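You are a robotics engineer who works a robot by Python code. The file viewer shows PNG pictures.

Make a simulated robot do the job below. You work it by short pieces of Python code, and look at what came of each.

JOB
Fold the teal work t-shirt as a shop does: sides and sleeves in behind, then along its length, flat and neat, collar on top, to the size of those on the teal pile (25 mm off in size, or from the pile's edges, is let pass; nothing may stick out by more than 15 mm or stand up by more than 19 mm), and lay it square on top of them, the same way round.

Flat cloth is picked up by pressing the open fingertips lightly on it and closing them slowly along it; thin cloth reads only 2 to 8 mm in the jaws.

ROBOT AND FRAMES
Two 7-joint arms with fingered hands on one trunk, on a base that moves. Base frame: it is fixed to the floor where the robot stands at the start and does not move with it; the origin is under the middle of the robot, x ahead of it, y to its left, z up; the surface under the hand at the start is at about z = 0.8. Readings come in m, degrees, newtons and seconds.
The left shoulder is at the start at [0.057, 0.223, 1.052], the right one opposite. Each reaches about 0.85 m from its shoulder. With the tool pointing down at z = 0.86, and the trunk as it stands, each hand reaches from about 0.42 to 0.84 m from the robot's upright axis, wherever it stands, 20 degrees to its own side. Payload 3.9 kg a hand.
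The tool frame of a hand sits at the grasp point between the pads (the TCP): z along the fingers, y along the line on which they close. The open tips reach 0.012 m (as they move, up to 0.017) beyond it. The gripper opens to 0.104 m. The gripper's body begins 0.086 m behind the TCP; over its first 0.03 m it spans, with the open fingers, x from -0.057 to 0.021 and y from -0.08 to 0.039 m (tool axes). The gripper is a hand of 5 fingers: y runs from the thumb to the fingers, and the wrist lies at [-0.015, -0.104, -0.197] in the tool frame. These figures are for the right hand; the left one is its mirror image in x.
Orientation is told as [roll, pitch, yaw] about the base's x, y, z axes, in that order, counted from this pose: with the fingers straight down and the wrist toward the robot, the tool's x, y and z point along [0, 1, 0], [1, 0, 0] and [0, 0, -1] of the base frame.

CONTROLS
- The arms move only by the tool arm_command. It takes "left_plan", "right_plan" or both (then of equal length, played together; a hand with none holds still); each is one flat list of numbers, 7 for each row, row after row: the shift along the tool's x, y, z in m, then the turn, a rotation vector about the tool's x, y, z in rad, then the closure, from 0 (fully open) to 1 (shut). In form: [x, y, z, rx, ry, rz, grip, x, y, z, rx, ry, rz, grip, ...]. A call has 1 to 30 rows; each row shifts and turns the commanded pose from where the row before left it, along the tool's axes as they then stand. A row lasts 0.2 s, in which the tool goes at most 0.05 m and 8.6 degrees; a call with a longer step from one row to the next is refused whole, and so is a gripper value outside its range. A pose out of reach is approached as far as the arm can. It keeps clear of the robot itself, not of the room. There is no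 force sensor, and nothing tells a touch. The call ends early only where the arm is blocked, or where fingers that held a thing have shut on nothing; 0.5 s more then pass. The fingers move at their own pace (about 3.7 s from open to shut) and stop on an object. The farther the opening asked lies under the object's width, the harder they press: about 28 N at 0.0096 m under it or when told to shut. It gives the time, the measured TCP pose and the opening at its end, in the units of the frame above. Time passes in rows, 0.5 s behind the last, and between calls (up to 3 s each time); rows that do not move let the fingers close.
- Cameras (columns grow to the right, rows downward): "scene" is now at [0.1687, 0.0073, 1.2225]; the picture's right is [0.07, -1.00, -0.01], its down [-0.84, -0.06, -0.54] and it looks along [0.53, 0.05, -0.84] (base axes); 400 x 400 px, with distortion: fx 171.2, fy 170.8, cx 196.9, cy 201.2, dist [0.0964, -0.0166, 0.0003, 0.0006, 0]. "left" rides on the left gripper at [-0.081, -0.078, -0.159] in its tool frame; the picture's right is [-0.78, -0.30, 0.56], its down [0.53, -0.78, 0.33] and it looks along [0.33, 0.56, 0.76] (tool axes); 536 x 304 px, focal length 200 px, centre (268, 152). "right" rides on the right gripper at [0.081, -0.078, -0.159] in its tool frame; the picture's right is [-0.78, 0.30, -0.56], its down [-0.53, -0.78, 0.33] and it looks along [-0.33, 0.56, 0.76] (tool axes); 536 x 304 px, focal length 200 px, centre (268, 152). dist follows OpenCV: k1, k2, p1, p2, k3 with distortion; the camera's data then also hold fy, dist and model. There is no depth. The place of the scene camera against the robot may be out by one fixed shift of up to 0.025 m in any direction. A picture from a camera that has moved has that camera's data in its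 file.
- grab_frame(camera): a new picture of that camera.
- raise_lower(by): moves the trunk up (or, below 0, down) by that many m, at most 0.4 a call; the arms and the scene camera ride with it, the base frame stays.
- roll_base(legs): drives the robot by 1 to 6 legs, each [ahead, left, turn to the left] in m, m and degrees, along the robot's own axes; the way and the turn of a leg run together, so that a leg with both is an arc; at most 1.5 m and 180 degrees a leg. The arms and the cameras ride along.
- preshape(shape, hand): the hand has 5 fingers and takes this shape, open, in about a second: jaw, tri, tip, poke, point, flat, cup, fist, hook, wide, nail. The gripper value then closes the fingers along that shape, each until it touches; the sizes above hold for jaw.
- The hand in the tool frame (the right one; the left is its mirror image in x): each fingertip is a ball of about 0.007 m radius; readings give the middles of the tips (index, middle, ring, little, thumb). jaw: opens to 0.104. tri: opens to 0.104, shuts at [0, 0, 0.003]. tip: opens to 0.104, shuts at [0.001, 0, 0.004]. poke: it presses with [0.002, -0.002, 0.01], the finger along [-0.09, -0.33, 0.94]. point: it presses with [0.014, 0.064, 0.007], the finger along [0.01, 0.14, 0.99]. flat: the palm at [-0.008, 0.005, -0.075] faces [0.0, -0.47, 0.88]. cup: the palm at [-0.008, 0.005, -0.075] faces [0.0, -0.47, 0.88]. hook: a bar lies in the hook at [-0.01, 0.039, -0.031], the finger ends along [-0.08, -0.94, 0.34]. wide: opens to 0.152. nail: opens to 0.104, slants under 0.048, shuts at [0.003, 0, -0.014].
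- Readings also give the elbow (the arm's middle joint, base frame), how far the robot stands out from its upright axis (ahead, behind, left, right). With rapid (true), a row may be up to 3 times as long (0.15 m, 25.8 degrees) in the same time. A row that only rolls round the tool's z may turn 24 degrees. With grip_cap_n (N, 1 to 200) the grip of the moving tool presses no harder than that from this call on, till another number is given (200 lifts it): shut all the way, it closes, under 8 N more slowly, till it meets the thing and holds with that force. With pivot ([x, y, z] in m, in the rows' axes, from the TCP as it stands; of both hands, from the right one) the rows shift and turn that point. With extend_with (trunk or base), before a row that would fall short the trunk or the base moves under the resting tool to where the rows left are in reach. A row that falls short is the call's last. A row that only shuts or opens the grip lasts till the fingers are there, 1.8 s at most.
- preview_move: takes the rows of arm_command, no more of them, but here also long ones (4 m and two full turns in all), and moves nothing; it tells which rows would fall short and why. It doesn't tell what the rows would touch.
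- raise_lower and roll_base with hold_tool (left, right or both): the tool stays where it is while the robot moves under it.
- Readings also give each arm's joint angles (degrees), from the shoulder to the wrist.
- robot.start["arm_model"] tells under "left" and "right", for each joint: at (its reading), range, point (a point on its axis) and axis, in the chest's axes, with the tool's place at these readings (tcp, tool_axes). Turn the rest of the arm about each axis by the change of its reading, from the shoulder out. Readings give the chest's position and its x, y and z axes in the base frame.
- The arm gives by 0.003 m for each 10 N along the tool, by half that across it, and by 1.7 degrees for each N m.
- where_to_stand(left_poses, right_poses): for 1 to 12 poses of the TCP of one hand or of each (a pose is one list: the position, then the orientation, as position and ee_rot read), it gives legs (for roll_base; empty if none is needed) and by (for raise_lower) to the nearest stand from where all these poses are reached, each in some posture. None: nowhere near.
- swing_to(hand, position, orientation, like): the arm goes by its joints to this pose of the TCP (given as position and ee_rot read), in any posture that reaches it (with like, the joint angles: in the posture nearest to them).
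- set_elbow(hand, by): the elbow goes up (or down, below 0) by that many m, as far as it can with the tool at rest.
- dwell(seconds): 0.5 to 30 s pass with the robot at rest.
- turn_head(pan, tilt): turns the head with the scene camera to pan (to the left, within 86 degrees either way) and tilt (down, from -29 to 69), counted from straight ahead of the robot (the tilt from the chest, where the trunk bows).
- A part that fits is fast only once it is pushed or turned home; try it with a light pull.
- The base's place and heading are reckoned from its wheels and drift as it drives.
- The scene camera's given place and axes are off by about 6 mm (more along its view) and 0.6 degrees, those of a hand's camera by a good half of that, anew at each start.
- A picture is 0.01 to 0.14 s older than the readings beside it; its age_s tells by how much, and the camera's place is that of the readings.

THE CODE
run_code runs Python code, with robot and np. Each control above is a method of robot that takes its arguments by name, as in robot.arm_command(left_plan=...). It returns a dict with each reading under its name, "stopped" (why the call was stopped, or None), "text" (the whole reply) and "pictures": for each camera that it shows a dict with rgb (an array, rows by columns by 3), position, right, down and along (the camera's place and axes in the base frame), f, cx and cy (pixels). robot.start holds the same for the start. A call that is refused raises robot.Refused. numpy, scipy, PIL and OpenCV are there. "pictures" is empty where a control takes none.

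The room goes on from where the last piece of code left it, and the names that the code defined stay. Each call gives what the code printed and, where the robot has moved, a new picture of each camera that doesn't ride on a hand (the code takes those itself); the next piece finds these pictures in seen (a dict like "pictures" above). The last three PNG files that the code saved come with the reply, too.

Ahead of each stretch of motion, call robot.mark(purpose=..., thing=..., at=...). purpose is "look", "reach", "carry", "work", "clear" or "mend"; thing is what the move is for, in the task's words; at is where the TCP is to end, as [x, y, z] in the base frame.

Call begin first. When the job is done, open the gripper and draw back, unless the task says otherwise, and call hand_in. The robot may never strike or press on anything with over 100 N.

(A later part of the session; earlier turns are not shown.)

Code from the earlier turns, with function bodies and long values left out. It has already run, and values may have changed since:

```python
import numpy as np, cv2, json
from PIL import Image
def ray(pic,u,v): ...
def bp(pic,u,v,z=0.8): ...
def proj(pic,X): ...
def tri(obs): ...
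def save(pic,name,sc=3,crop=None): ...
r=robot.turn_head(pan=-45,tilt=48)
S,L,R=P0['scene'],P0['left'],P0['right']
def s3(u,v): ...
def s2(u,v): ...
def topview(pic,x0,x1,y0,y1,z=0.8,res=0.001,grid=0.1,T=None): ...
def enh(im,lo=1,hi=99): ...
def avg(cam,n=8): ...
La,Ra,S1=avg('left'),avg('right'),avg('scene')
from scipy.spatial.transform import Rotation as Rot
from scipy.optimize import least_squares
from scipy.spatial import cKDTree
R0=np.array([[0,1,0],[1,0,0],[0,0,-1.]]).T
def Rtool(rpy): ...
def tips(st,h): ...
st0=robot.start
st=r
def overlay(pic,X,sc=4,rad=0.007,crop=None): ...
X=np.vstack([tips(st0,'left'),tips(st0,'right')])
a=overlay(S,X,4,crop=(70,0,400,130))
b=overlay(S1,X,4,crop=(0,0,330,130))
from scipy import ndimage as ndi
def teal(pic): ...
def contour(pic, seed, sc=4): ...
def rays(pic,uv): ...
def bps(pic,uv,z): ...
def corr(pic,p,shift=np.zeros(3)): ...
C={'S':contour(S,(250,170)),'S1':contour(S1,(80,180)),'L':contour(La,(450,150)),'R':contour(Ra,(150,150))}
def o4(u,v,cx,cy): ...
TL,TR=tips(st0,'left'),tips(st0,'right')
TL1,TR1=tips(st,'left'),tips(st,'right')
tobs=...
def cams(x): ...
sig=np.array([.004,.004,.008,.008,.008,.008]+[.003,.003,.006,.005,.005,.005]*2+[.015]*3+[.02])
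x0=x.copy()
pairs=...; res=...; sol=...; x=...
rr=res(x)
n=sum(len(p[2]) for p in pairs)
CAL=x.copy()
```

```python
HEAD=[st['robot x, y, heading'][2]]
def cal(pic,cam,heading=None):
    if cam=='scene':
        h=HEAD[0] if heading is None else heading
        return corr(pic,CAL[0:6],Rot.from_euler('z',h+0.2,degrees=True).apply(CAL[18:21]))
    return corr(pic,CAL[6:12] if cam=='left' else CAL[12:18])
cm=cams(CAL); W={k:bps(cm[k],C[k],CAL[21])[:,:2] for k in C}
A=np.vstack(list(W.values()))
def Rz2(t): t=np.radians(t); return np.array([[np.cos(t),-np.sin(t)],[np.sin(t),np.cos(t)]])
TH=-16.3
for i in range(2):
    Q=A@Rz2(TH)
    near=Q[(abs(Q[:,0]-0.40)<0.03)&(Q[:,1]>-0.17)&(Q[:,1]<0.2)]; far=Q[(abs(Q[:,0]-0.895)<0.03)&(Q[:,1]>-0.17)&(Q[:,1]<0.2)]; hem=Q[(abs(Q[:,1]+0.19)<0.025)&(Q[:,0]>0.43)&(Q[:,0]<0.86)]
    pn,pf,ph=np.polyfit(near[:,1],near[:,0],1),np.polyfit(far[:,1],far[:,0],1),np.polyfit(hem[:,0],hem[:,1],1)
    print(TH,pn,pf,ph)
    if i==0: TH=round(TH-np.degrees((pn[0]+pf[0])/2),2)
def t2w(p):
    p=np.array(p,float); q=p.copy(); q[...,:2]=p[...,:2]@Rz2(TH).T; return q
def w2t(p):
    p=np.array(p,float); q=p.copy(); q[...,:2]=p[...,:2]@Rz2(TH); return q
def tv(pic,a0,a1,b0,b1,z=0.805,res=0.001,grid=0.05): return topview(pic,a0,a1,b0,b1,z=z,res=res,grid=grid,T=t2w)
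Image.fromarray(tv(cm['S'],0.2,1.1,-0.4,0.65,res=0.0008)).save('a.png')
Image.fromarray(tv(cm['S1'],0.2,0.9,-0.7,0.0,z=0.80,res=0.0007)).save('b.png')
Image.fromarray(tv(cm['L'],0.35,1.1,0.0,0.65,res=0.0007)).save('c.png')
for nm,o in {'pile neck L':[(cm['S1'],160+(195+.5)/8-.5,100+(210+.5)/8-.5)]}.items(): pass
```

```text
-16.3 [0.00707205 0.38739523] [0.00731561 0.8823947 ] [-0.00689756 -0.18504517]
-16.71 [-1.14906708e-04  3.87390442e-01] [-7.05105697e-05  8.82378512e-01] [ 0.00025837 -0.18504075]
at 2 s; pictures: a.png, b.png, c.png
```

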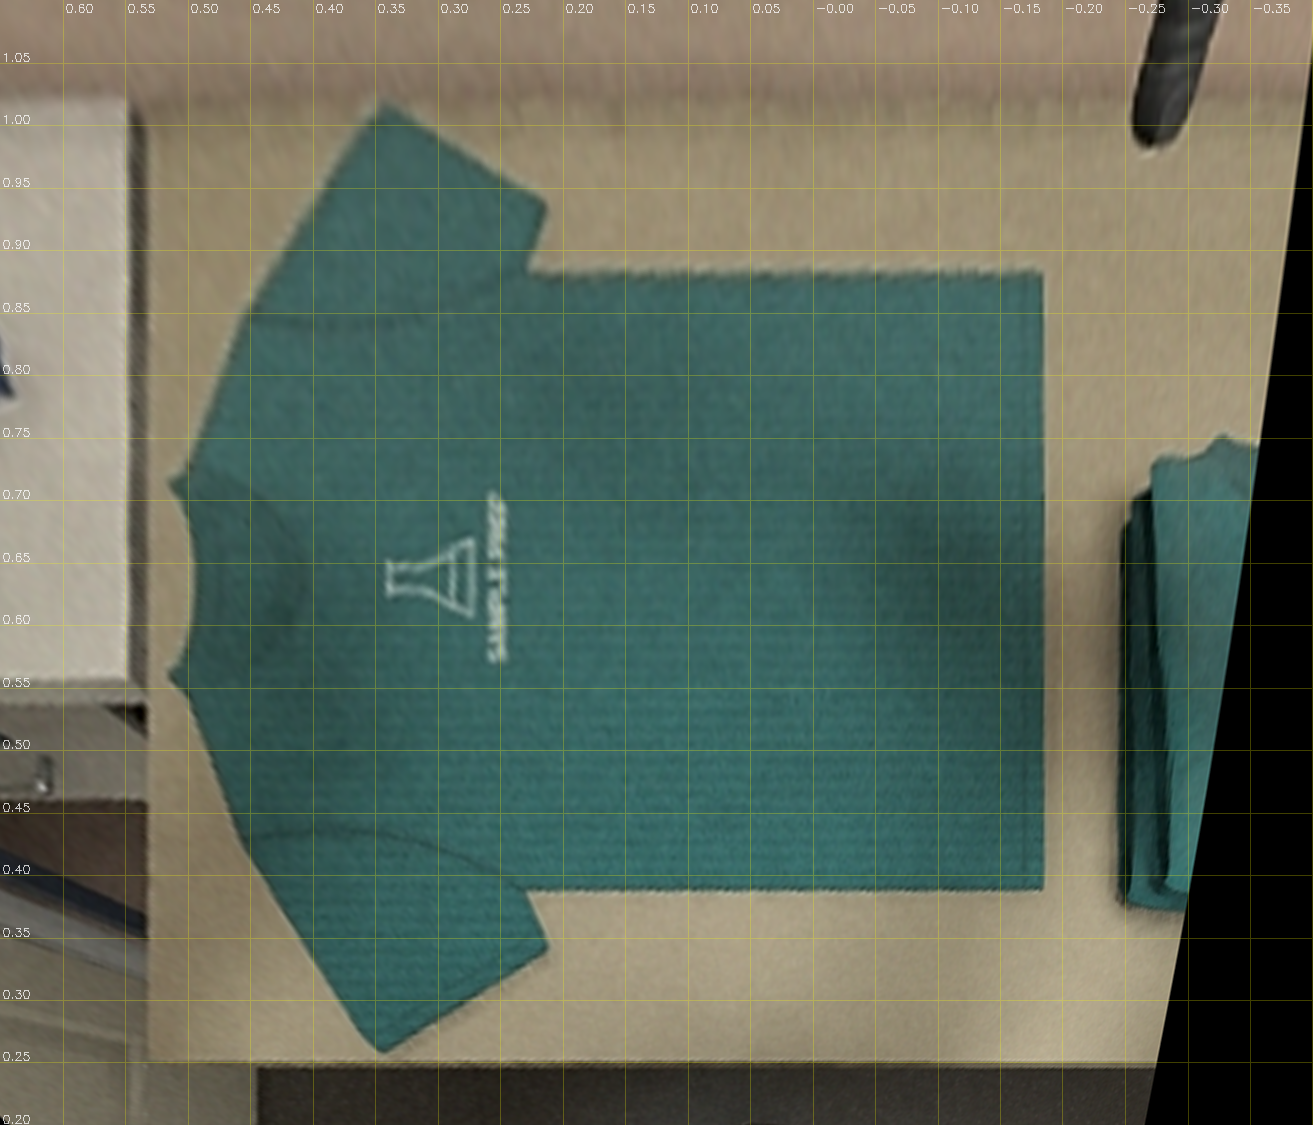

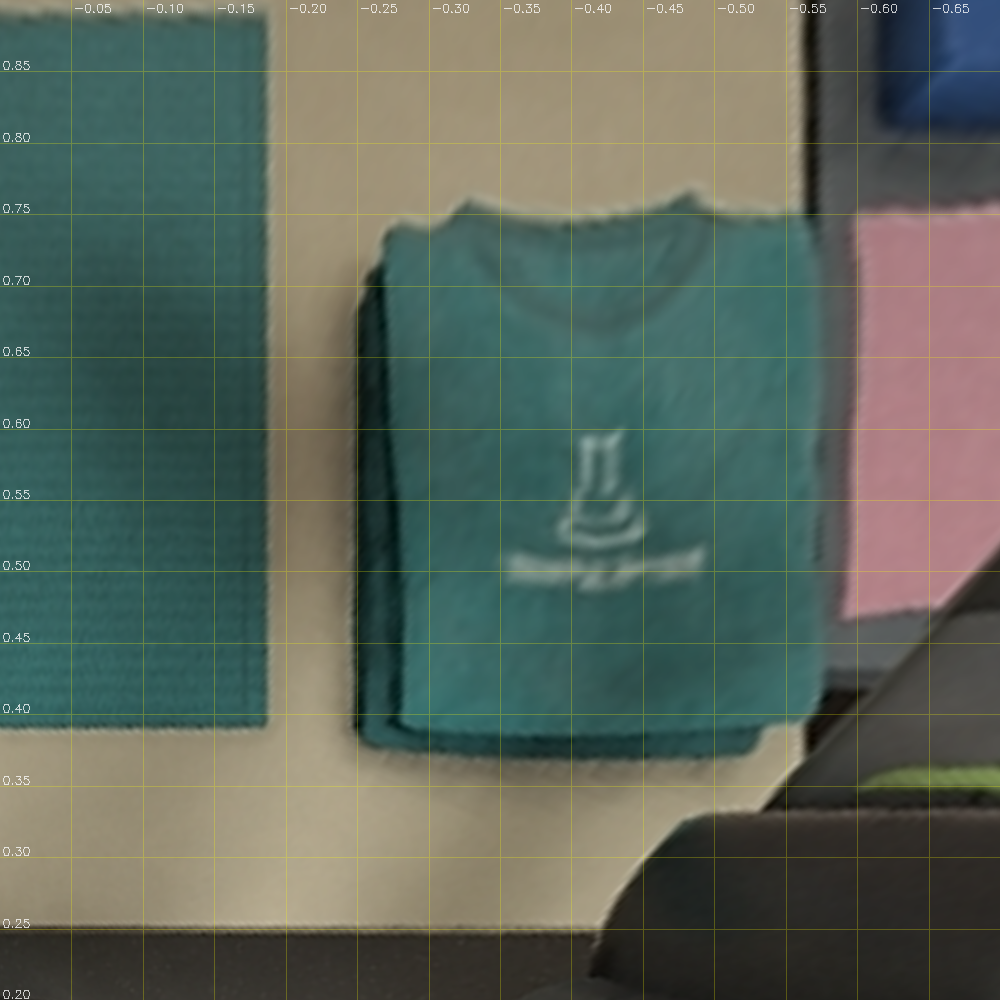

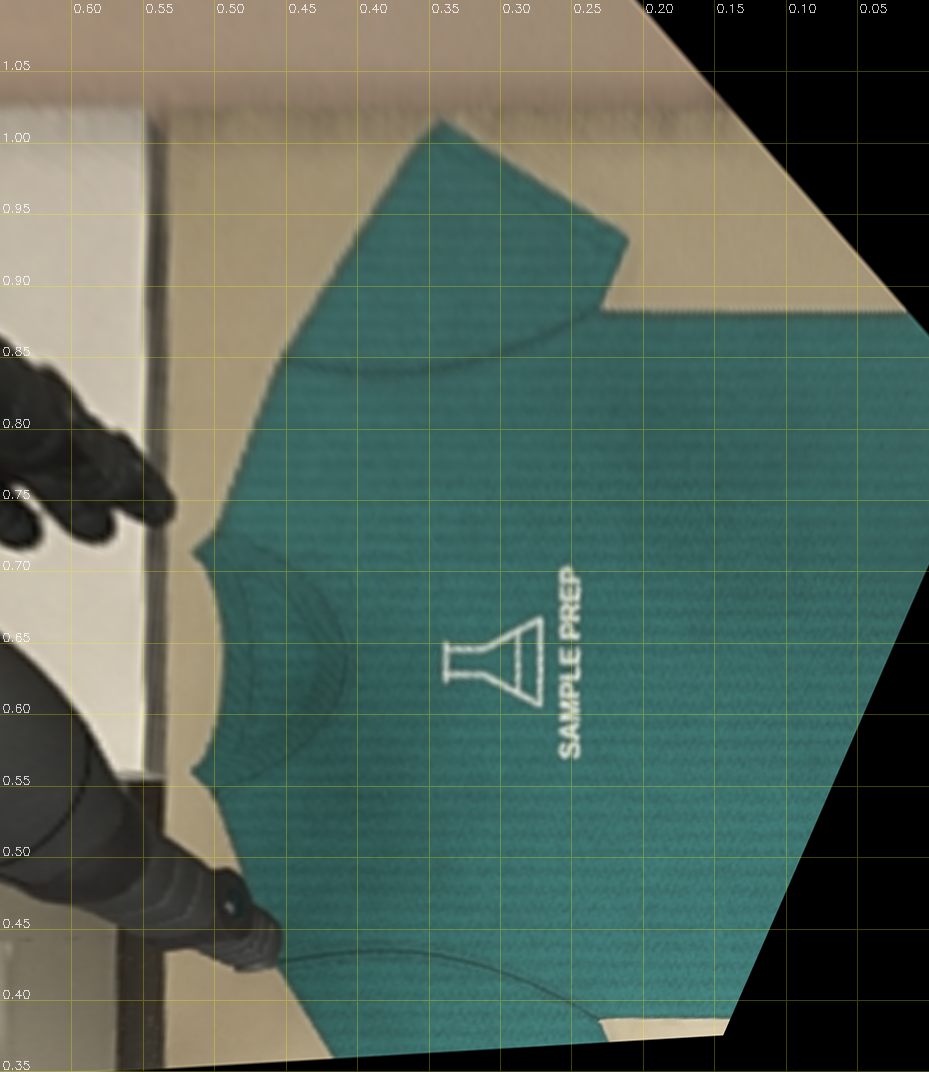

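```python
import os
print(os.cpu_count())
AM=robot.start['arm_model']
def fk(h,q):
    m=AM[h]; p=np.array(m['tcp']); Rm=np.array(m['tool_axes']).T; el=np.array(m['point'][3])
    for i in range(6,-1,-1):
        ax=np.array(m['axis'][i]); ax=ax/np.linalg.norm(ax); Q=Rot.from_rotvec(ax*np.radians(q[i]-m['at'][i])).as_matrix(); o=np.array(m['point'][i])
        p=o+Q@(p-o); Rm=Q@Rm
        if i<3: el=o+Q@(el-o)
    return p,Rm,el
CH=np.array(st['chest position']); CA=np.array(st['chest axes']).T
def ik(h,p,Rm,q0=None,ch=CH,ca=CA):
    m=AM[h]; lo,hi=np.array(m['range']).T; q0=np.array(m['at']) if q0 is None else q0
    pc=ca.T@(p-ch); Rc=ca.T@Rm
    def f(q):
        a,b,_=fk(h,q); u=(2*q-lo-hi)/(hi-lo)
        return np.r_[(a-pc)*1000,Rot.from_matrix(b@Rc.T).as_rotvec()*300,0.5*u**4,(q-q0)*0.003]
    s_=least_squares(f,np.clip(q0,lo+.1,hi-.1),bounds=(lo,hi),max_nfev=60)
    return s_.x,np.linalg.norm(s_.fun[:6]),ca@fk(h,s_.x)[2]+ch
def Rh(yaw=0,tilt=0,roll=0):  # tilt>0: fingers point ahead (along the hand's yaw)
    return Rot.from_euler('xyz',[roll,-tilt,yaw],degrees=True).as_matrix()@R0
def show(h,seq,**k):
    q=None
    for p,a in seq:
        q,e,el=ik(h,np.array(p),Rh(*a),q,**k); print(h,p,a,q.round(0),'err',round(e,1),'elbow',el.round(2))
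for h,sg in(('left',1),('right',-1)):
    show(h,[([.48,.31*sg,.816],(0,0)),([.73,.31*sg,1.08],(0,10)),([.40,.31*sg,.825],(0,40)),([.66,.31*sg,.816],(0,0)),([.42,.31*sg,1.07],(0,0)),([.66,.31*sg,.825],(0,-30)),([.76,.31*sg,.825],(0,-30))])
```

```text
2
left [0.48, 0.31, 0.816] (0, 0) [ 80.  75. -76. 123.  54. -65.  55.] err 0.0 elbow [0.16 0.53 1.02]
left [0.73, 0.31, 1.08] (0, 10) [107.  32. -59.  53.  60. -77.  15.] err 0.0 elbow [0.34 0.38 1.1 ]
left [0.4, 0.31, 0.825] (0, 40) [ 28.  94. -66. 144. -43. -59. 117.] err 10.6 elbow [0.06 0.55 1.06]
left [0.66, 0.31, 0.816] (0, 0) [ 74.  45. -55.  80.  52. -69.  28.] err 0.0 elbow [0.28 0.44 0.96]
left [0.42, 0.31, 1.07] (0, 0) [ 112.   71.  -58.  120.   87. -101.   47.] err 0.0 elbow [0.18 0.53 1.09]
left [0.66, 0.31, 0.825] (0, -30) [ 96.  23. -76.  30.  77. -86.   6.] err 0.0 elbow [0.37 0.33 1.04]
left [0.76, 0.31, 0.825] (0, -30) [ 98.  11. -71.   7.  71. -76.  -4.] err 69.7 elbow [0.38 0.27 1.05]
right [0.48, -0.31, 0.816] (0, 0) [  92.   75.  -89.  123. -126.   62. -123.] err 0.0 elbow [ 0.16 -0.53  1.04]
right [0.73, -0.31, 1.08] (0, 10) [ 119.   35.  -88.   53. -100.   66. -161.] err 0.0 elbow [ 0.32 -0.4   1.15]
right [0.4, -0.31, 0.825] (0, 40) [ 139.  133. -147.  144. -164.   28. -138.] err 41.9 elbow [-0.1  -0.47  0.9 ]
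right [0.66, -0.31, 0.816] (0, 0) [ 113.   46. -120.   80. -102.   42. -137.] err 0.0 elbow [ 0.29 -0.45  1.1 ]
right [0.42, -0.31, 1.07] (0, 0) [ 135.   73.  -85.  120.  -89.   93. -133.] err 0.0 elbow [ 0.15 -0.53  1.12]
right [0.66, -0.31, 0.825] (0, -30) [  99.   25.  -91.   33.  -90.   82. -172.] err 3.3 elbow [ 0.36 -0.34  1.05]
right [0.76, -0.31, 0.825] (0, -30) [ 100.   18.  -94.   22.  -90.   74. -172.] err 75.9 elbow [ 0.38 -0.3   1.05]
at 2 s; pictures: none, as the robot has not moved
```

```python
TEMPL=w2t(A)          # flat shirt outline in table axes
OFF=np.zeros(2)
def t2w(p):
    p=np.array(p,float); q=p.copy(); q[...,:2]=p[...,:2]@Rz2(TH).T+OFF; return q
def w2t(p):
    p=np.array(p,float); q=p.copy(); q[...,:2]=(p[...,:2]-OFF)@Rz2(TH); return q
def leg_to(st,ab,hd):
    x,y,h=st['robot x, y, heading']; tgt=t2w(ab); dth=TH+hd-h
    d=Rz2(-(h+dth/2))@(tgt-[x,y]); t=np.radians(dth)
    if abs(t)>1e-3: d=d*(t/2)/np.sin(t/2)
    return [float(d[0]),float(d[1]),float(dth)]
def brief(r):
    print('t',r['time'],'stopped',r['stopped'],'base',r['robot x, y, heading'],'chest',r['chest position'])
    for h in('left','right'):
        e=r[h+'_ee_rot']; print(' ',h,w2t(r[h+'_position']).round(4),[e[0],e[1],round(e[2]-TH,1)],'gap',r[h+'_finger_gap'],'q',r[h+'_joint angles'])
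lg=leg_to(st,[0.06,0.147],0); print(lg)
robot.mark(purpose="reach",thing="teal work t-shirt",at=t2w([0.645,0.333,1.078]).tolist())
st=robot.roll_base(legs=[lg]); brief(st); HEAD[0]=st['robot x, y, heading'][2]
S2=cal(avg('scene'),'scene'); save(S2,'a.png',3)
```

```text
[0.08163005068466088, 0.13969751141353134, -16.51]
t 3.5 stopped None base [0.1038, 0.1275, -16.5] chest [0.122, 0.1239, 1.0581]
  left [0.6448 0.3441 1.077 ] [0.0, 0.2, np.float64(0.4)] gap 0.1037 q [111.9, 37.2, -66.5, 89.0, 70.4, -97.3, 46.5]
  right [ 0.5516 -0.0337  1.0752] [0.0, 0.3, np.float64(0.4)] gap 0.1037 q [122.1, 48.5, -75.1, 110.0, -97.4, 97.0, -120.1]
at 3 s; pictures: scene, a.png
```

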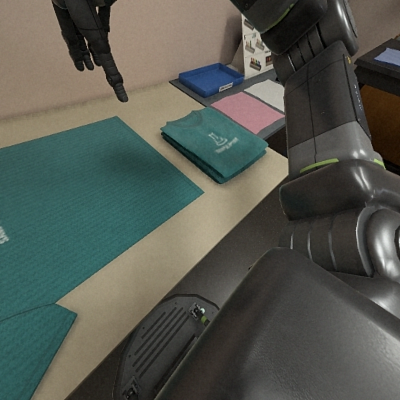

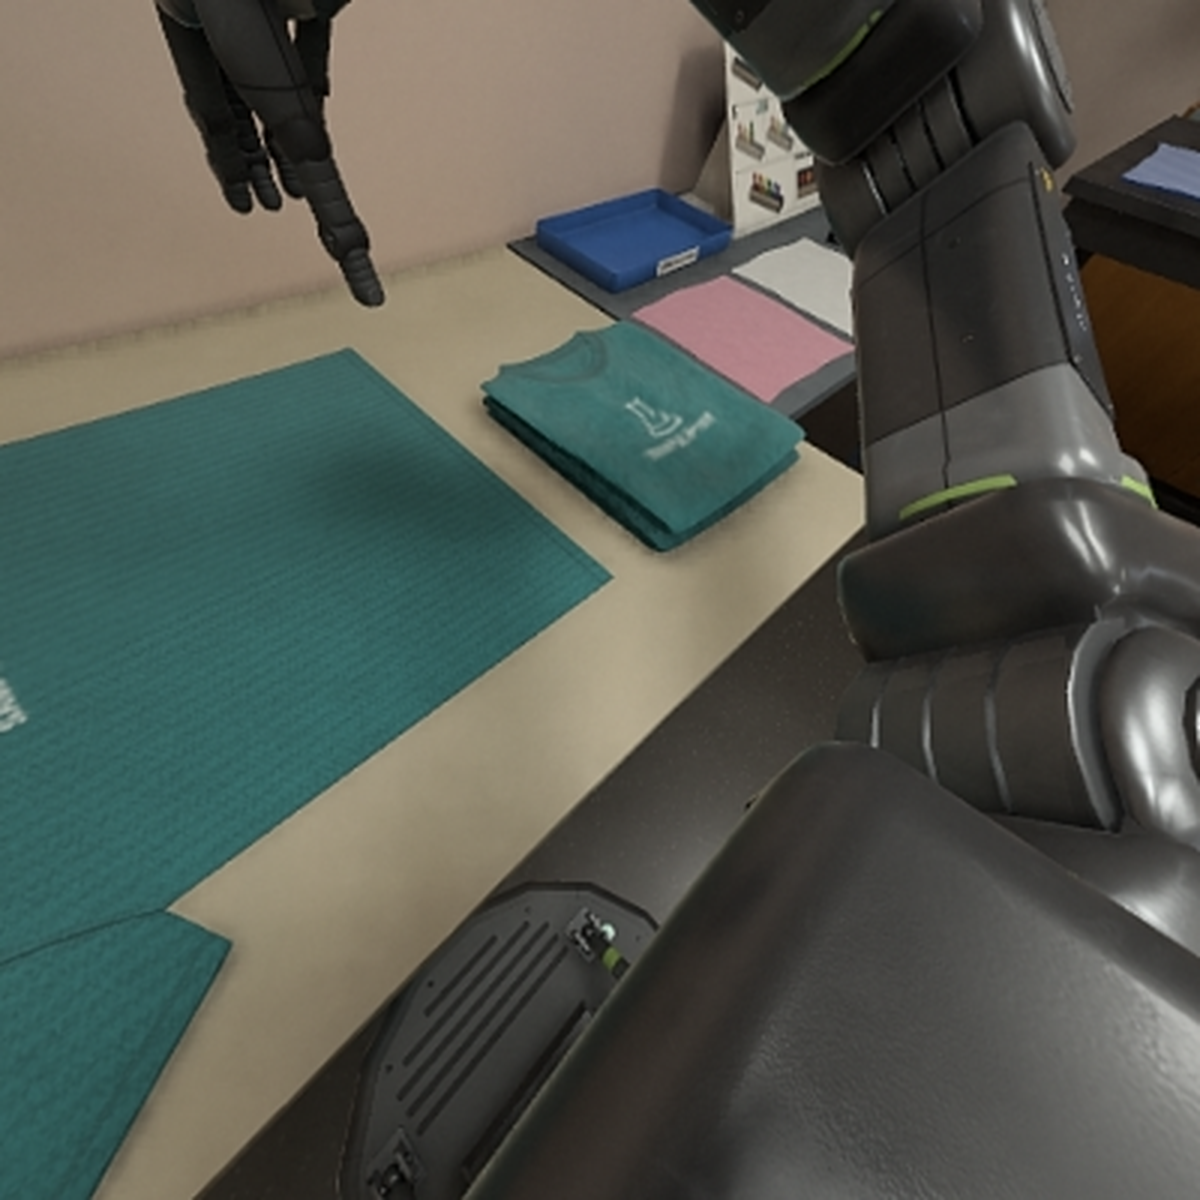

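```python
robot.mark(purpose="look",thing="teal work t-shirt",at=st['left_position'])
st=robot.turn_head(pan=0,tilt=48)
S3=cal(avg('scene'),'scene'); L3=cal(avg('left'),'left'); R3=cal(avg('right'),'right')
tt=cKDTree(TEMPL)
def register(pcs,thr=(0.03,0.015,0.006,0.004,0.004)):
    Wp=np.vstack(pcs); p=np.array([TH,*OFF])
    f=lambda p:(Wp-p[1:])@Rz2(p[0])
    for t_ in thr:
        d,i=tt.query(f(p),k=15); nb=TEMPL[i]; cen=nb.mean(1); dd=nb-cen[:,None]; w,vv=np.linalg.eigh(np.einsum('nki,nkj->nij',dd,dd))
        ok=(d[:,0]<t_)&(w[:,0]<0.1*w[:,1])
        s_=least_squares(lambda p:((f(p)-cen)*vv[:,:,0]).sum(1)[ok]*1000,p,loss='soft_l1'); p=s_.x
    return p,ok.sum(),s_.fun.std()
pc={k:bps(p,contour(p,sd),0.805)[:,:2] for k,p,sd in[('S2',S2,(60,200)),('S3',S3,(200,160)),('L',L3,(450,150)),('R',R3,(150,150))]}
for k in pc: print(k,register([pc[k]]))
p,_,_=register(list(pc.values())); print(p)
S1c=cm['S1']; TH0=TH
def tv0(pic,*a,**k): 
    return topview(pic,*a,T=lambda W:np.c_[W[:,:2]@Rz2(TH0).T,W[:,2]],**k)
TH=p[0]; OFF=p[1:]
rows=[]
for z in(0.825,0.835,0.845):
    a=tv0(S1c,0.33,0.78,-0.6,-0.2,z=z,res=0.001,grid=0.05); b=tv(S2,0.33,0.78,-0.6,-0.2,z=z)
    rows.append(np.vstack([a,b]))
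Image.fromarray(np.hstack(rows)).save('a.png'); save(S3,'b.png')
```

```text
S2 (array([-1.65658572e+01,  3.28121787e-03, -1.53110839e-03]), np.int64(437), np.float64(0.45440273136574316))
S3 (array([-1.65207564e+01,  2.98112413e-03, -1.86666676e-03]), np.int64(695), np.float64(0.7254904396775755))
L (array([-1.64807037e+01,  1.59495277e-03,  3.90727627e-04]), np.int64(352), np.float64(0.5068901647585654))
R (array([-1.65493450e+01,  1.35975368e-03,  1.21692951e-03]), np.int64(307), np.float64(0.45614954049619905))
[-1.64640348e+01  2.64568302e-03 -1.65271051e-03]
at 5 s; pictures: scene, a.png, b.png
```

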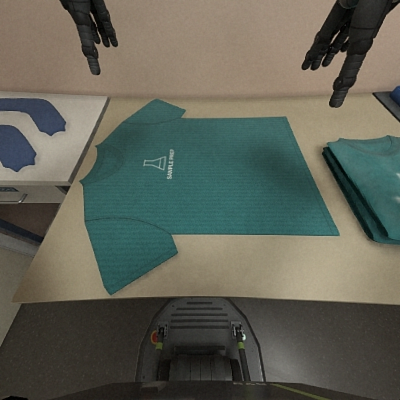

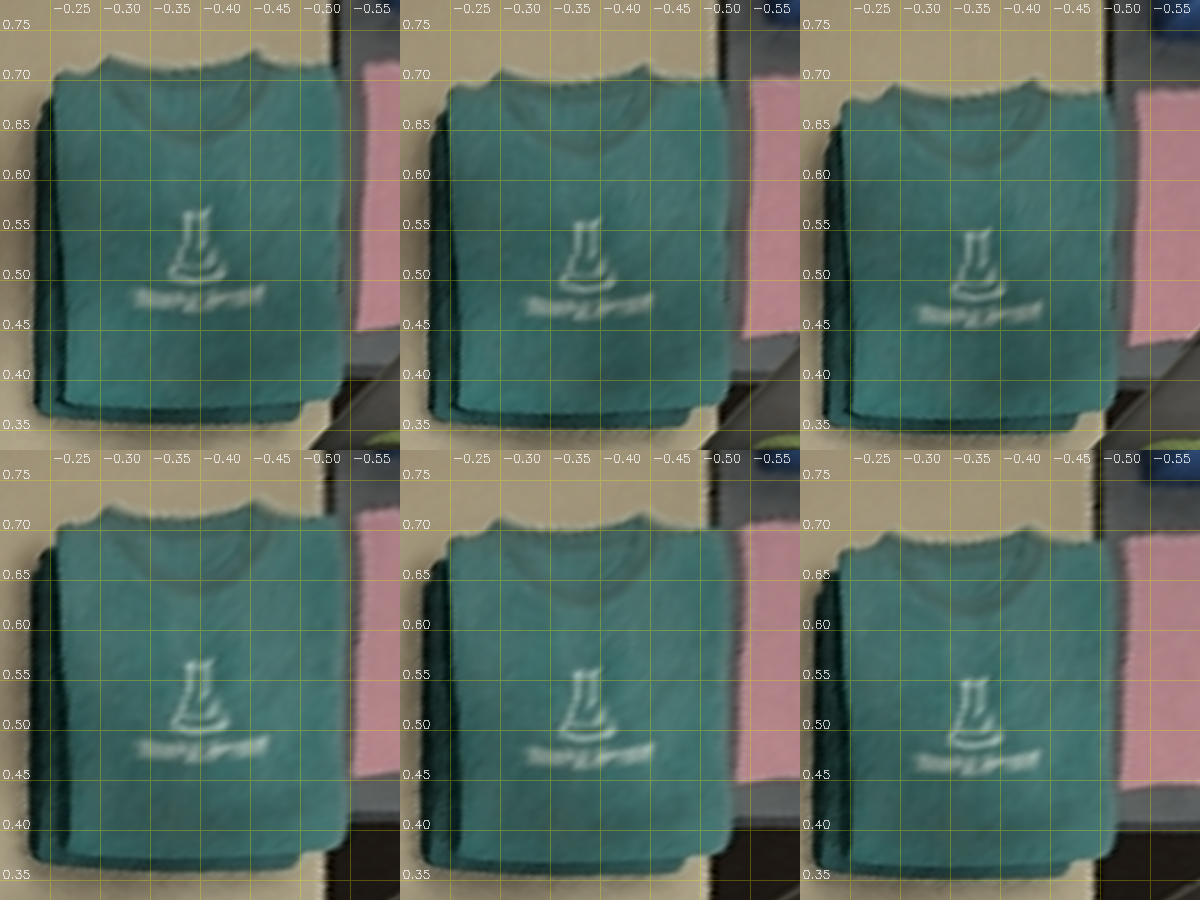

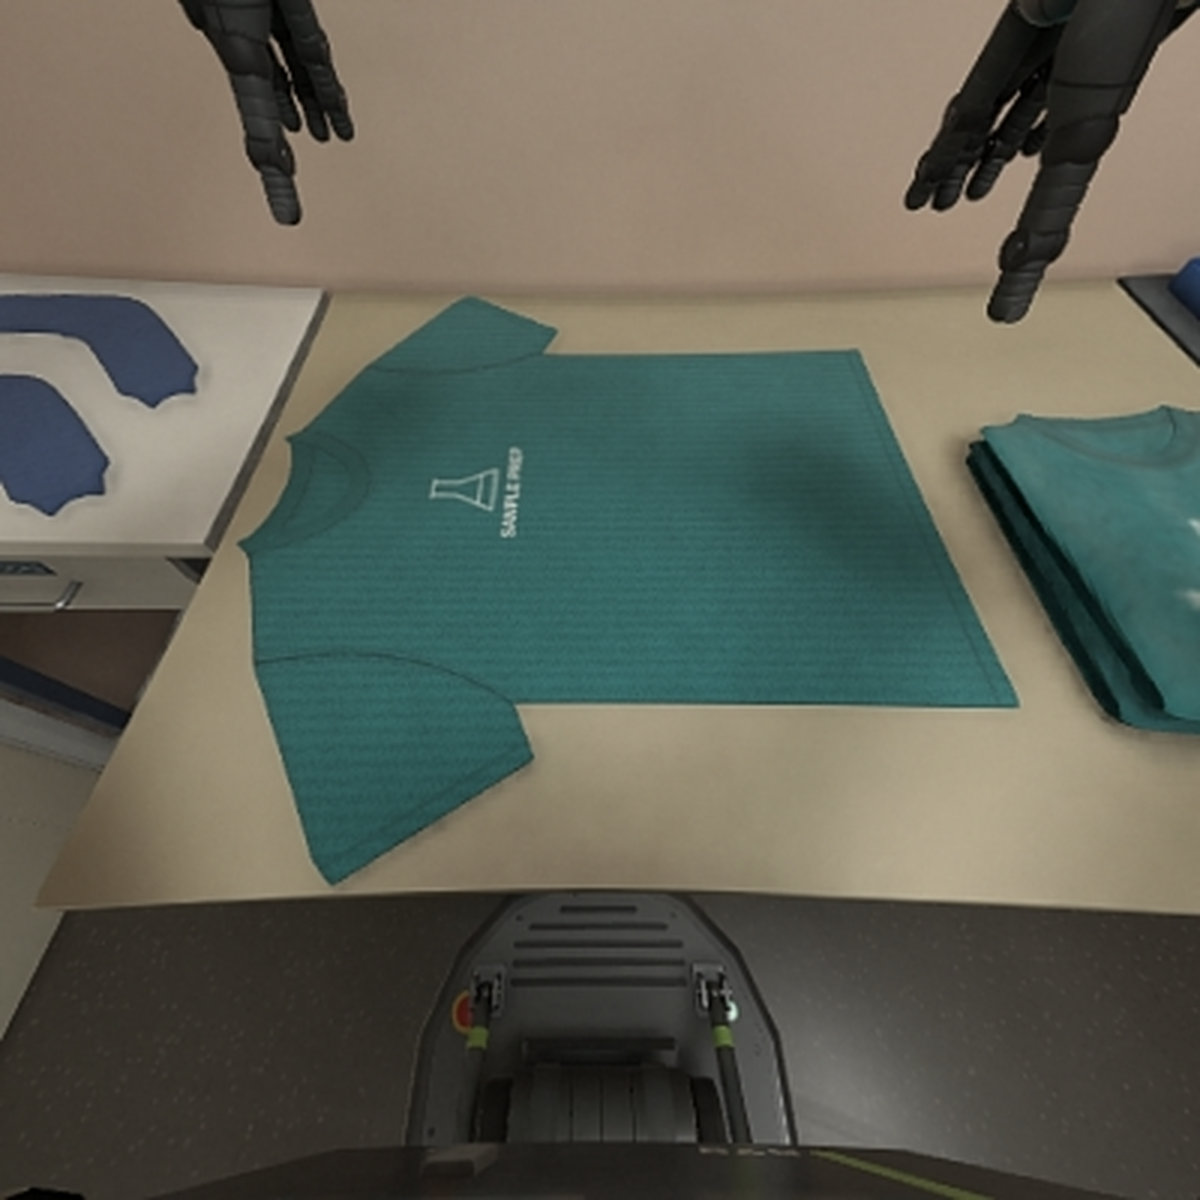

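```python
from scipy.interpolate import PchipInterpolator
def pose(w): return t2w(w[:3]),Rh(w[3]+TH,w[4],w[5])
def cur(st,h):
    e=st[h+'_ee_rot']; return np.r_[w2t(st[h+'_position']),e[2]-TH,-e[1],e[0],CG[h]]
CG={'left':0.,'right':0.}; CMD={}
def rows_of(w0,ws):
    p,Rm=pose(w0); out=[]
    for w in ws:
        p2,R2=pose(w); out+=list(Rm.T@(p2-p))+list(Rot.from_matrix(Rm.T@R2).as_rotvec())+[float(np.clip(w[6],0,1))]; p,Rm=p2,R2
    return [float(v) for v in out]
def path(wps,n,ts=None,ease=True):
    wps=np.array(wps,float)
    if ts is None:
        d=np.maximum(np.linalg.norm(np.diff(wps[:,:3],axis=0),axis=1),1e-4); ts=np.r_[0,np.cumsum(d)]/d.sum()
    u=np.arange(1,n+1)/n
    if ease: u=0.35*u+0.65*(3*u*u-2*u**3)
    return PchipInterpolator(ts,wps)(u)
def send(Lw=None,Rw=None,preview=False,**k):
    global st
    a={}
    for h,ws in(('left',Lw),('right',Rw)):
        if ws is not None: a[h+'_plan']=rows_of(CMD.get(h,cur(st,h)),ws)
    if preview:
        r=robot.preview_move(**a); print(r['text']); return r
    r=robot.arm_command(**a,**k); st=r
    for h,ws in(('left',Lw),('right',Rw)):
        if ws is not None: CMD[h]=np.array(ws[-1],float); CG[h]=ws[-1][6]
    brief(r); return r
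def look(n=4,sc=2):
    global Sx,Lx,Rx
    HEAD[0]=st['robot x, y, heading'][2]
    Sx=cal(avg('scene',n),'scene'); Lx=cal(avg('left',n),'left'); Rx=cal(avg('right',n),'right')
    save(Sx,'a.png',3); Image.fromarray(np.vstack([cv2.resize(p['rgb'],None,fx=sc,fy=sc,interpolation=cv2.INTER_CUBIC) for p in(Lx,Rx)])).save('b.png')
AF=0.777; BL=0.455; BR=-0.157; G0=0.35
l0,r0=cur(st,'left'),cur(st,'right')
Lw=path([l0,[AF-0.02,BL-0.015,0.91,0,0,0,G0],[AF,BL,0.832,0,0,0,G0]],11)
Rw=path([r0,[AF-0.03,BR+0.015,0.91,0,0,0,G0],[AF,BR,0.832,0,0,0,G0]],11)
# preview approach + whole fold
ex=lambda b:[[AF,b,0.816,0,0,0,1],[AF-.25,b,1.07,0,0,0,1],[AF-.1,b,0.92,0,-8,0,1],[AF+.01,b,0.825,0,-15,0,1]]
r=send(np.vstack([Lw,ex(BL)]),np.vstack([Rw,ex(BR)]),preview=True)
```

```text
right hand would fall short: row 15 (row 15: joint 7 at its end (1 is at the shoulder); short by 0.011 m and 1.0 degrees; another posture of the arm reaches the last pose; with extend_with the robot looks for a place from which the rows are in reach)
left fingertips at the last pose, as now bent (base frame): [[0.936, 0.191, 0.808], [0.942, 0.207, 0.807], [0.949, 0.223, 0.81], [0.955, 0.237, 0.83], [0.83, 0.229, 0.839]]
right fingertips at the last pose, as now bent (base frame): [[0.767, -0.385, 0.808], [0.762, -0.402, 0.807], [0.759, -0.418, 0.811], [0.757, -0.434, 0.83], [0.657, -0.359, 0.84]]
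at 5 s; pictures: scene
```

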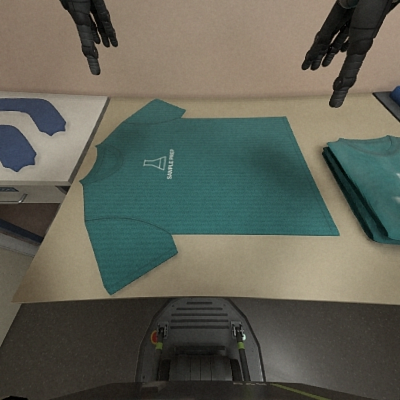

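```python
ex=lambda b:[[AF,b,0.816,0,0,0,1],[AF-.25,b,1.07,0,0,0,1],[AF-.1,b,0.92,0,-5,0,1],[AF+.01,b,0.825,0,-9,0,1]]
r=send(np.vstack([Lw,ex(BL)]),np.vstack([Rw,ex(BR)]),preview=True)
robot.mark(purpose="reach",thing="teal work t-shirt, far fold line at shoulder and hem",at=t2w([AF,BL,0.816]).tolist())
r=send(Lw,Rw); print(r['left_fingertips'],r['right_fingertips']); look()
```

```text
every row is in reach
left fingertips at the last pose, as now bent (base frame): [[0.938, 0.19, 0.814], [0.944, 0.207, 0.813], [0.95, 0.222, 0.817], [0.954, 0.237, 0.836], [0.829, 0.229, 0.833]]
right fingertips at the last pose, as now bent (base frame): [[0.768, -0.386, 0.814], [0.764, -0.402, 0.813], [0.76, -0.419, 0.817], [0.756, -0.433, 0.836], [0.656, -0.359, 0.834]]
t 8.2 stopped None base [0.1038, 0.1275, -16.5] chest [0.1222, 0.1233, 1.0583]
  left [0.776  0.4551 0.8322] [0.0, 0.1, np.float64(0.2)] gap 0.0685 q [88.3, 37.6, -71.5, 61.5, 61.9, -61.6, 24.9]
  right [ 0.7766 -0.157   0.8332] [0.1, 0.2, np.float64(0.2)] gap 0.0685 q [93.9, 39.7, -82.8, 60.9, -110.3, 56.8, -154.8]
[[-0.0066, 0.0419, 0.0039], [0.0109, 0.0404, 0.0042], [0.0268, 0.0421, -0.0008], [0.0428, 0.0422, -0.0131], [-0.0002, -0.0417, 0.003]] [[0.0064, 0.0414, 0.0042], [-0.0114, 0.0405, 0.0036], [-0.0276, 0.0408, -0.0008], [-0.0419, 0.0397, -0.012], [-0.0002, -0.042, 0.0028]]
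at 8 s; pictures: scene, a.png, b.png
```

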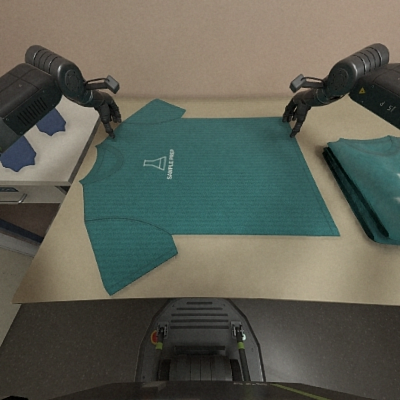

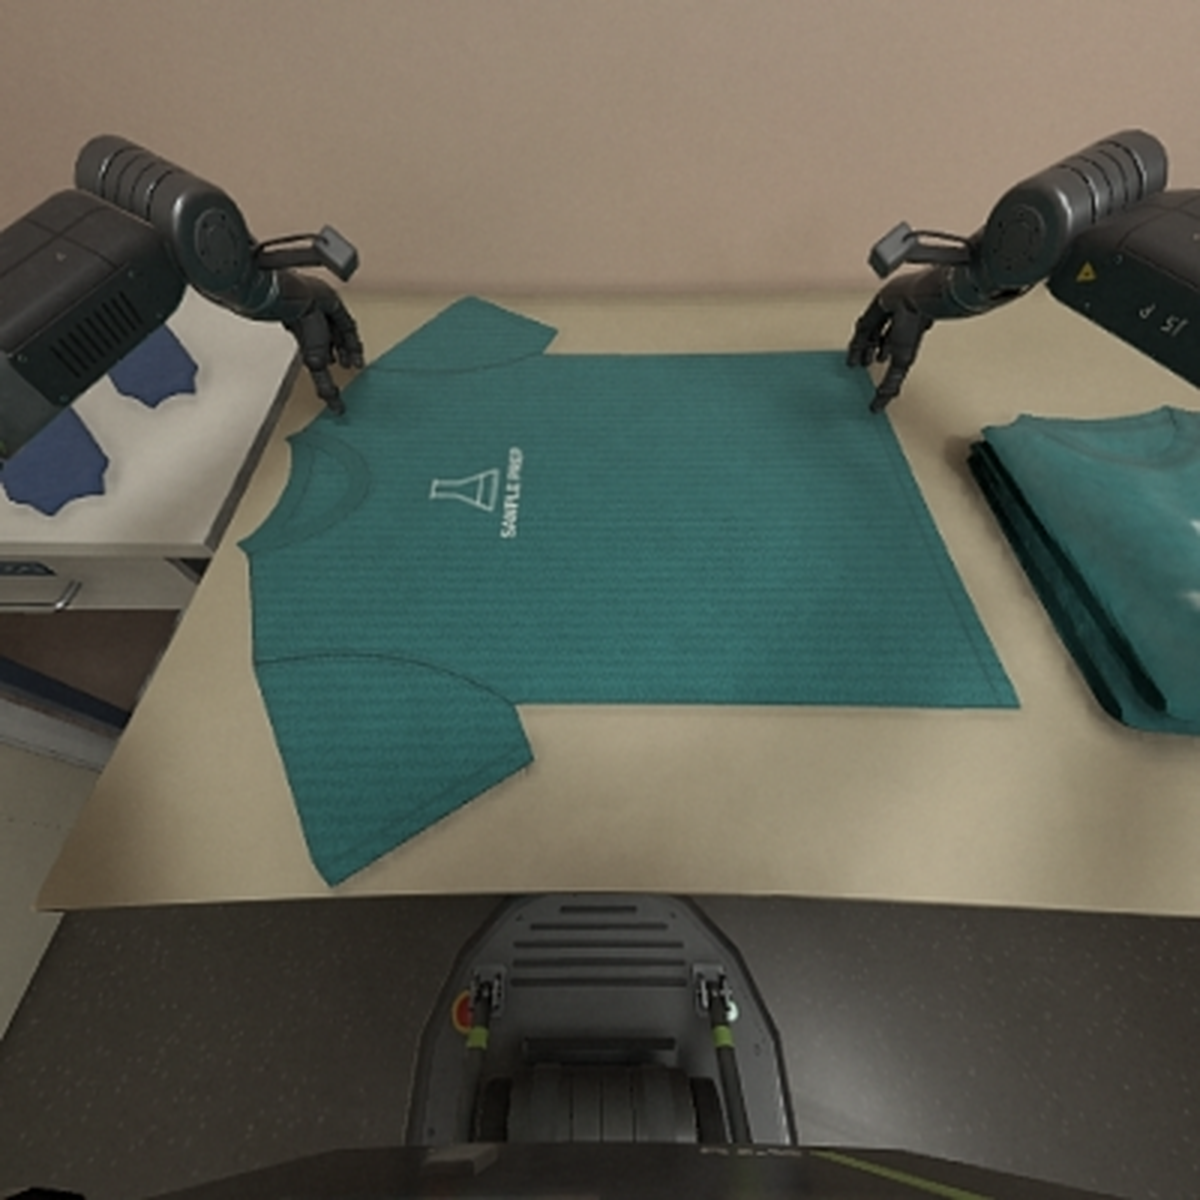

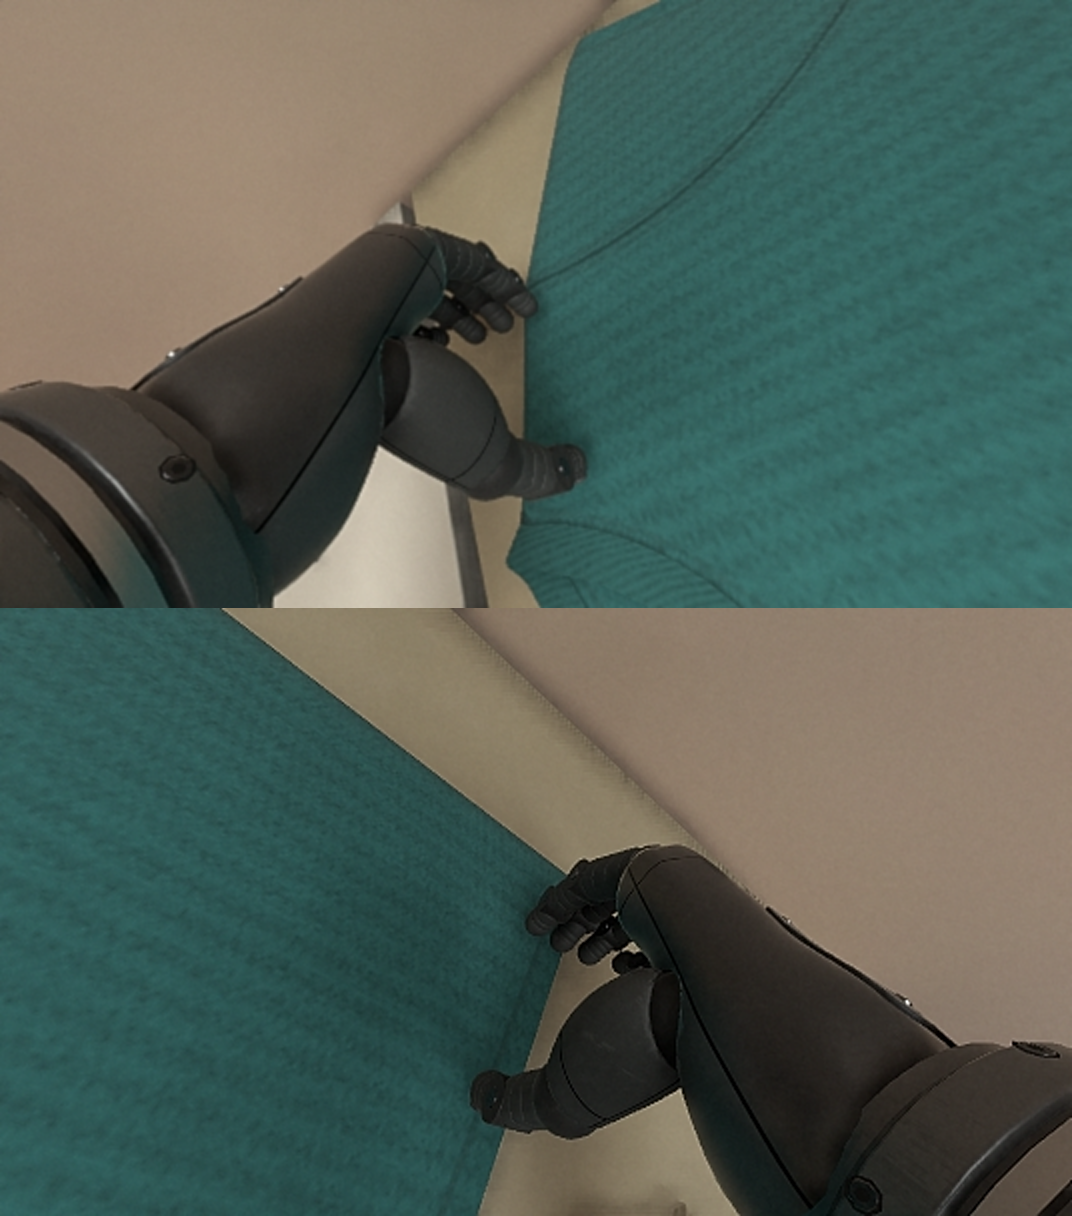

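```python
def edge_fit(pic,seed):
    c=contour(pic,seed); out=[]
    for z in np.arange(0.797,0.812,0.002):
        Q=w2t(bps(pic,c,z))[:,:2]; d,i=tt.query(Q,k=15); nb=TEMPL[i]; cen=nb.mean(1); dd=nb-cen[:,None]; w,vv=np.linalg.eigh(np.einsum('nki,nkj->nij',dd,dd))
        e=((Q-cen)*vv[:,:,0]).sum(1); ok=d[:,0]<0.008; out.append((round(z,3),ok.sum(),round(np.sqrt((e[ok]**2).mean())*1000,2)))
    return out
print(edge_fit(Lx,(450,150))); print(edge_fit(Rx,(100,200)))
def tvmark(pic,a0,a1,b0,b1,pts,z=0.805,res=0.0004):
    im=tv(pic,a0,a1,b0,b1,z=z,res=res)
    for a,b in TEMPL: 
        cv2.circle(im,(int((b1-b)/res),int((a1-a)/res)),0,(255,0,255),-1)
    for p in pts: cv2.circle(im,(int((b1-p[1])/res),int((a1-p[0])/res)),int(0.007/res),(255,0,0),1)
    return im
Image.fromarray(np.hstack([tvmark(Lx,0.68,1.04,0.28,0.54,w2t(tips(st,'left'))),tvmark(Rx,0.68,1.04,-0.24,0.02,w2t(tips(st,'right')))])).save('a.png')
```

```text
[(np.float64(0.797), np.int64(179), np.float64(7.68)), (np.float64(0.799), np.int64(216), np.float64(6.65)), (np.float64(0.801), np.int64(221), np.float64(5.03)), (np.float64(0.803), np.int64(221), np.float64(3.46)), (np.float64(0.805), np.int64(221), np.float64(2.24)), (np.float64(0.807), np.int64(221), np.float64(2.04)), (np.float64(0.809), np.int64(221), np.float64(3.06)), (np.float64(0.811), np.int64(203), np.float64(3.62))]
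[(np.float64(0.797), np.int64(245), np.float64(5.33)), (np.float64(0.799), np.int64(245), np.float64(3.66)), (np.float64(0.801), np.int64(245), np.float64(2.01)), (np.float64(0.803), np.int64(245), np.float64(0.62)), (np.float64(0.805), np.int64(245), np.float64(1.56)), (np.float64(0.807), np.int64(245), np.float64(3.19)), (np.float64(0.809), np.int64(245), np.float64(4.86)), (np.float64(0.811), np.int64(235), np.float64(6.47))]
at 8 s; pictures: a.png
```

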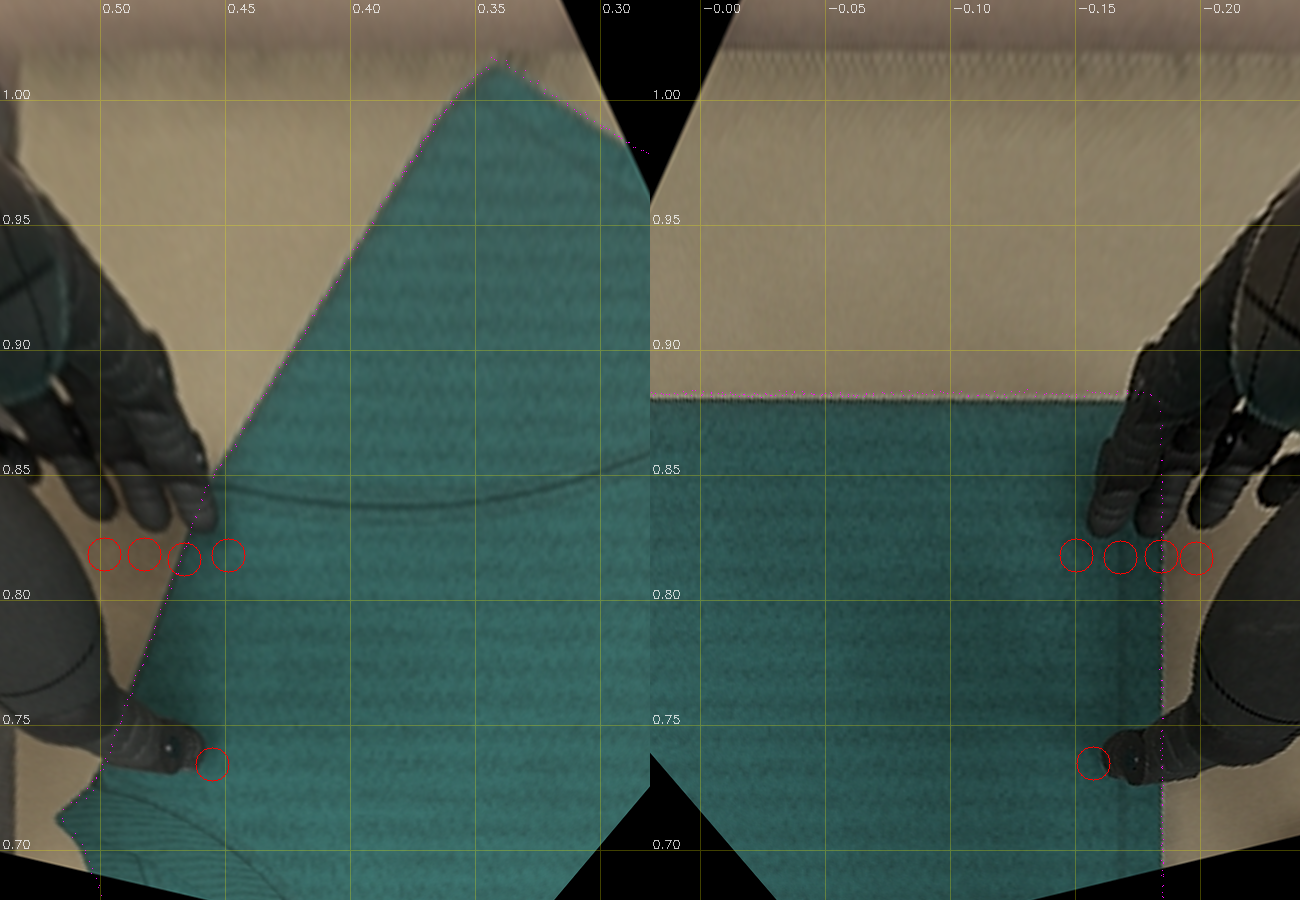

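```python
BL=0.449
Lw=path([CMD['left'],[AF,BL,0.822,0,0.5,0,G0],[AF,BL,0.812,0,0.7,0,G0]],4)
Rw=path([CMD['right'],[AF,BR,0.822,0,0.5,0,G0],[AF,BR,0.812,0,0.7,0,G0]],4)
r=send(Lw,Rw)
def tz():
    for h in('left','right'): print(h,w2t(tips(st,h)).round(4).tolist())
tz(); print(r['left_fingertips'],r['right_fingertips']); look()
```

```text
t 9.5 stopped None base [0.1038, 0.1275, -16.5] chest [0.1216, 0.1233, 1.0584]
  left [0.7764 0.4489 0.8135] [0.0, -0.8, np.float64(0.2)] gap 0.0687 q [86.1, 37.4, -71.7, 62.2, 60.0, -59.1, 26.6]
  right [ 0.7759 -0.1573  0.8139] [0.1, -0.7, np.float64(0.2)] gap 0.0685 q [91.9, 40.2, -83.2, 61.7, -111.9, 54.0, -153.4]
left [[0.8183, 0.4424, 0.8102], [0.8168, 0.4599, 0.8099], [0.8184, 0.4758, 0.8149], [0.8183, 0.4918, 0.8272], [0.7341, 0.4475, 0.8107]]
right [[0.8174, -0.1508, 0.8102], [0.8165, -0.1686, 0.8108], [0.8168, -0.1848, 0.8152], [0.8156, -0.1991, 0.8263], [0.734, -0.1576, 0.8106]]
[[-0.0066, 0.0419, 0.0039], [0.0109, 0.0404, 0.0042], [0.0268, 0.0421, -0.0008], [0.0428, 0.0422, -0.0131], [-0.0013, -0.0423, 0.0022]] [[0.0064, 0.0414, 0.0042], [-0.0114, 0.0405, 0.0036], [-0.0276, 0.0408, -0.0008], [-0.0419, 0.0397, -0.012], [-0.0002, -0.042, 0.0028]]
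at 9 s; pictures: scene, a.png, b.png
```

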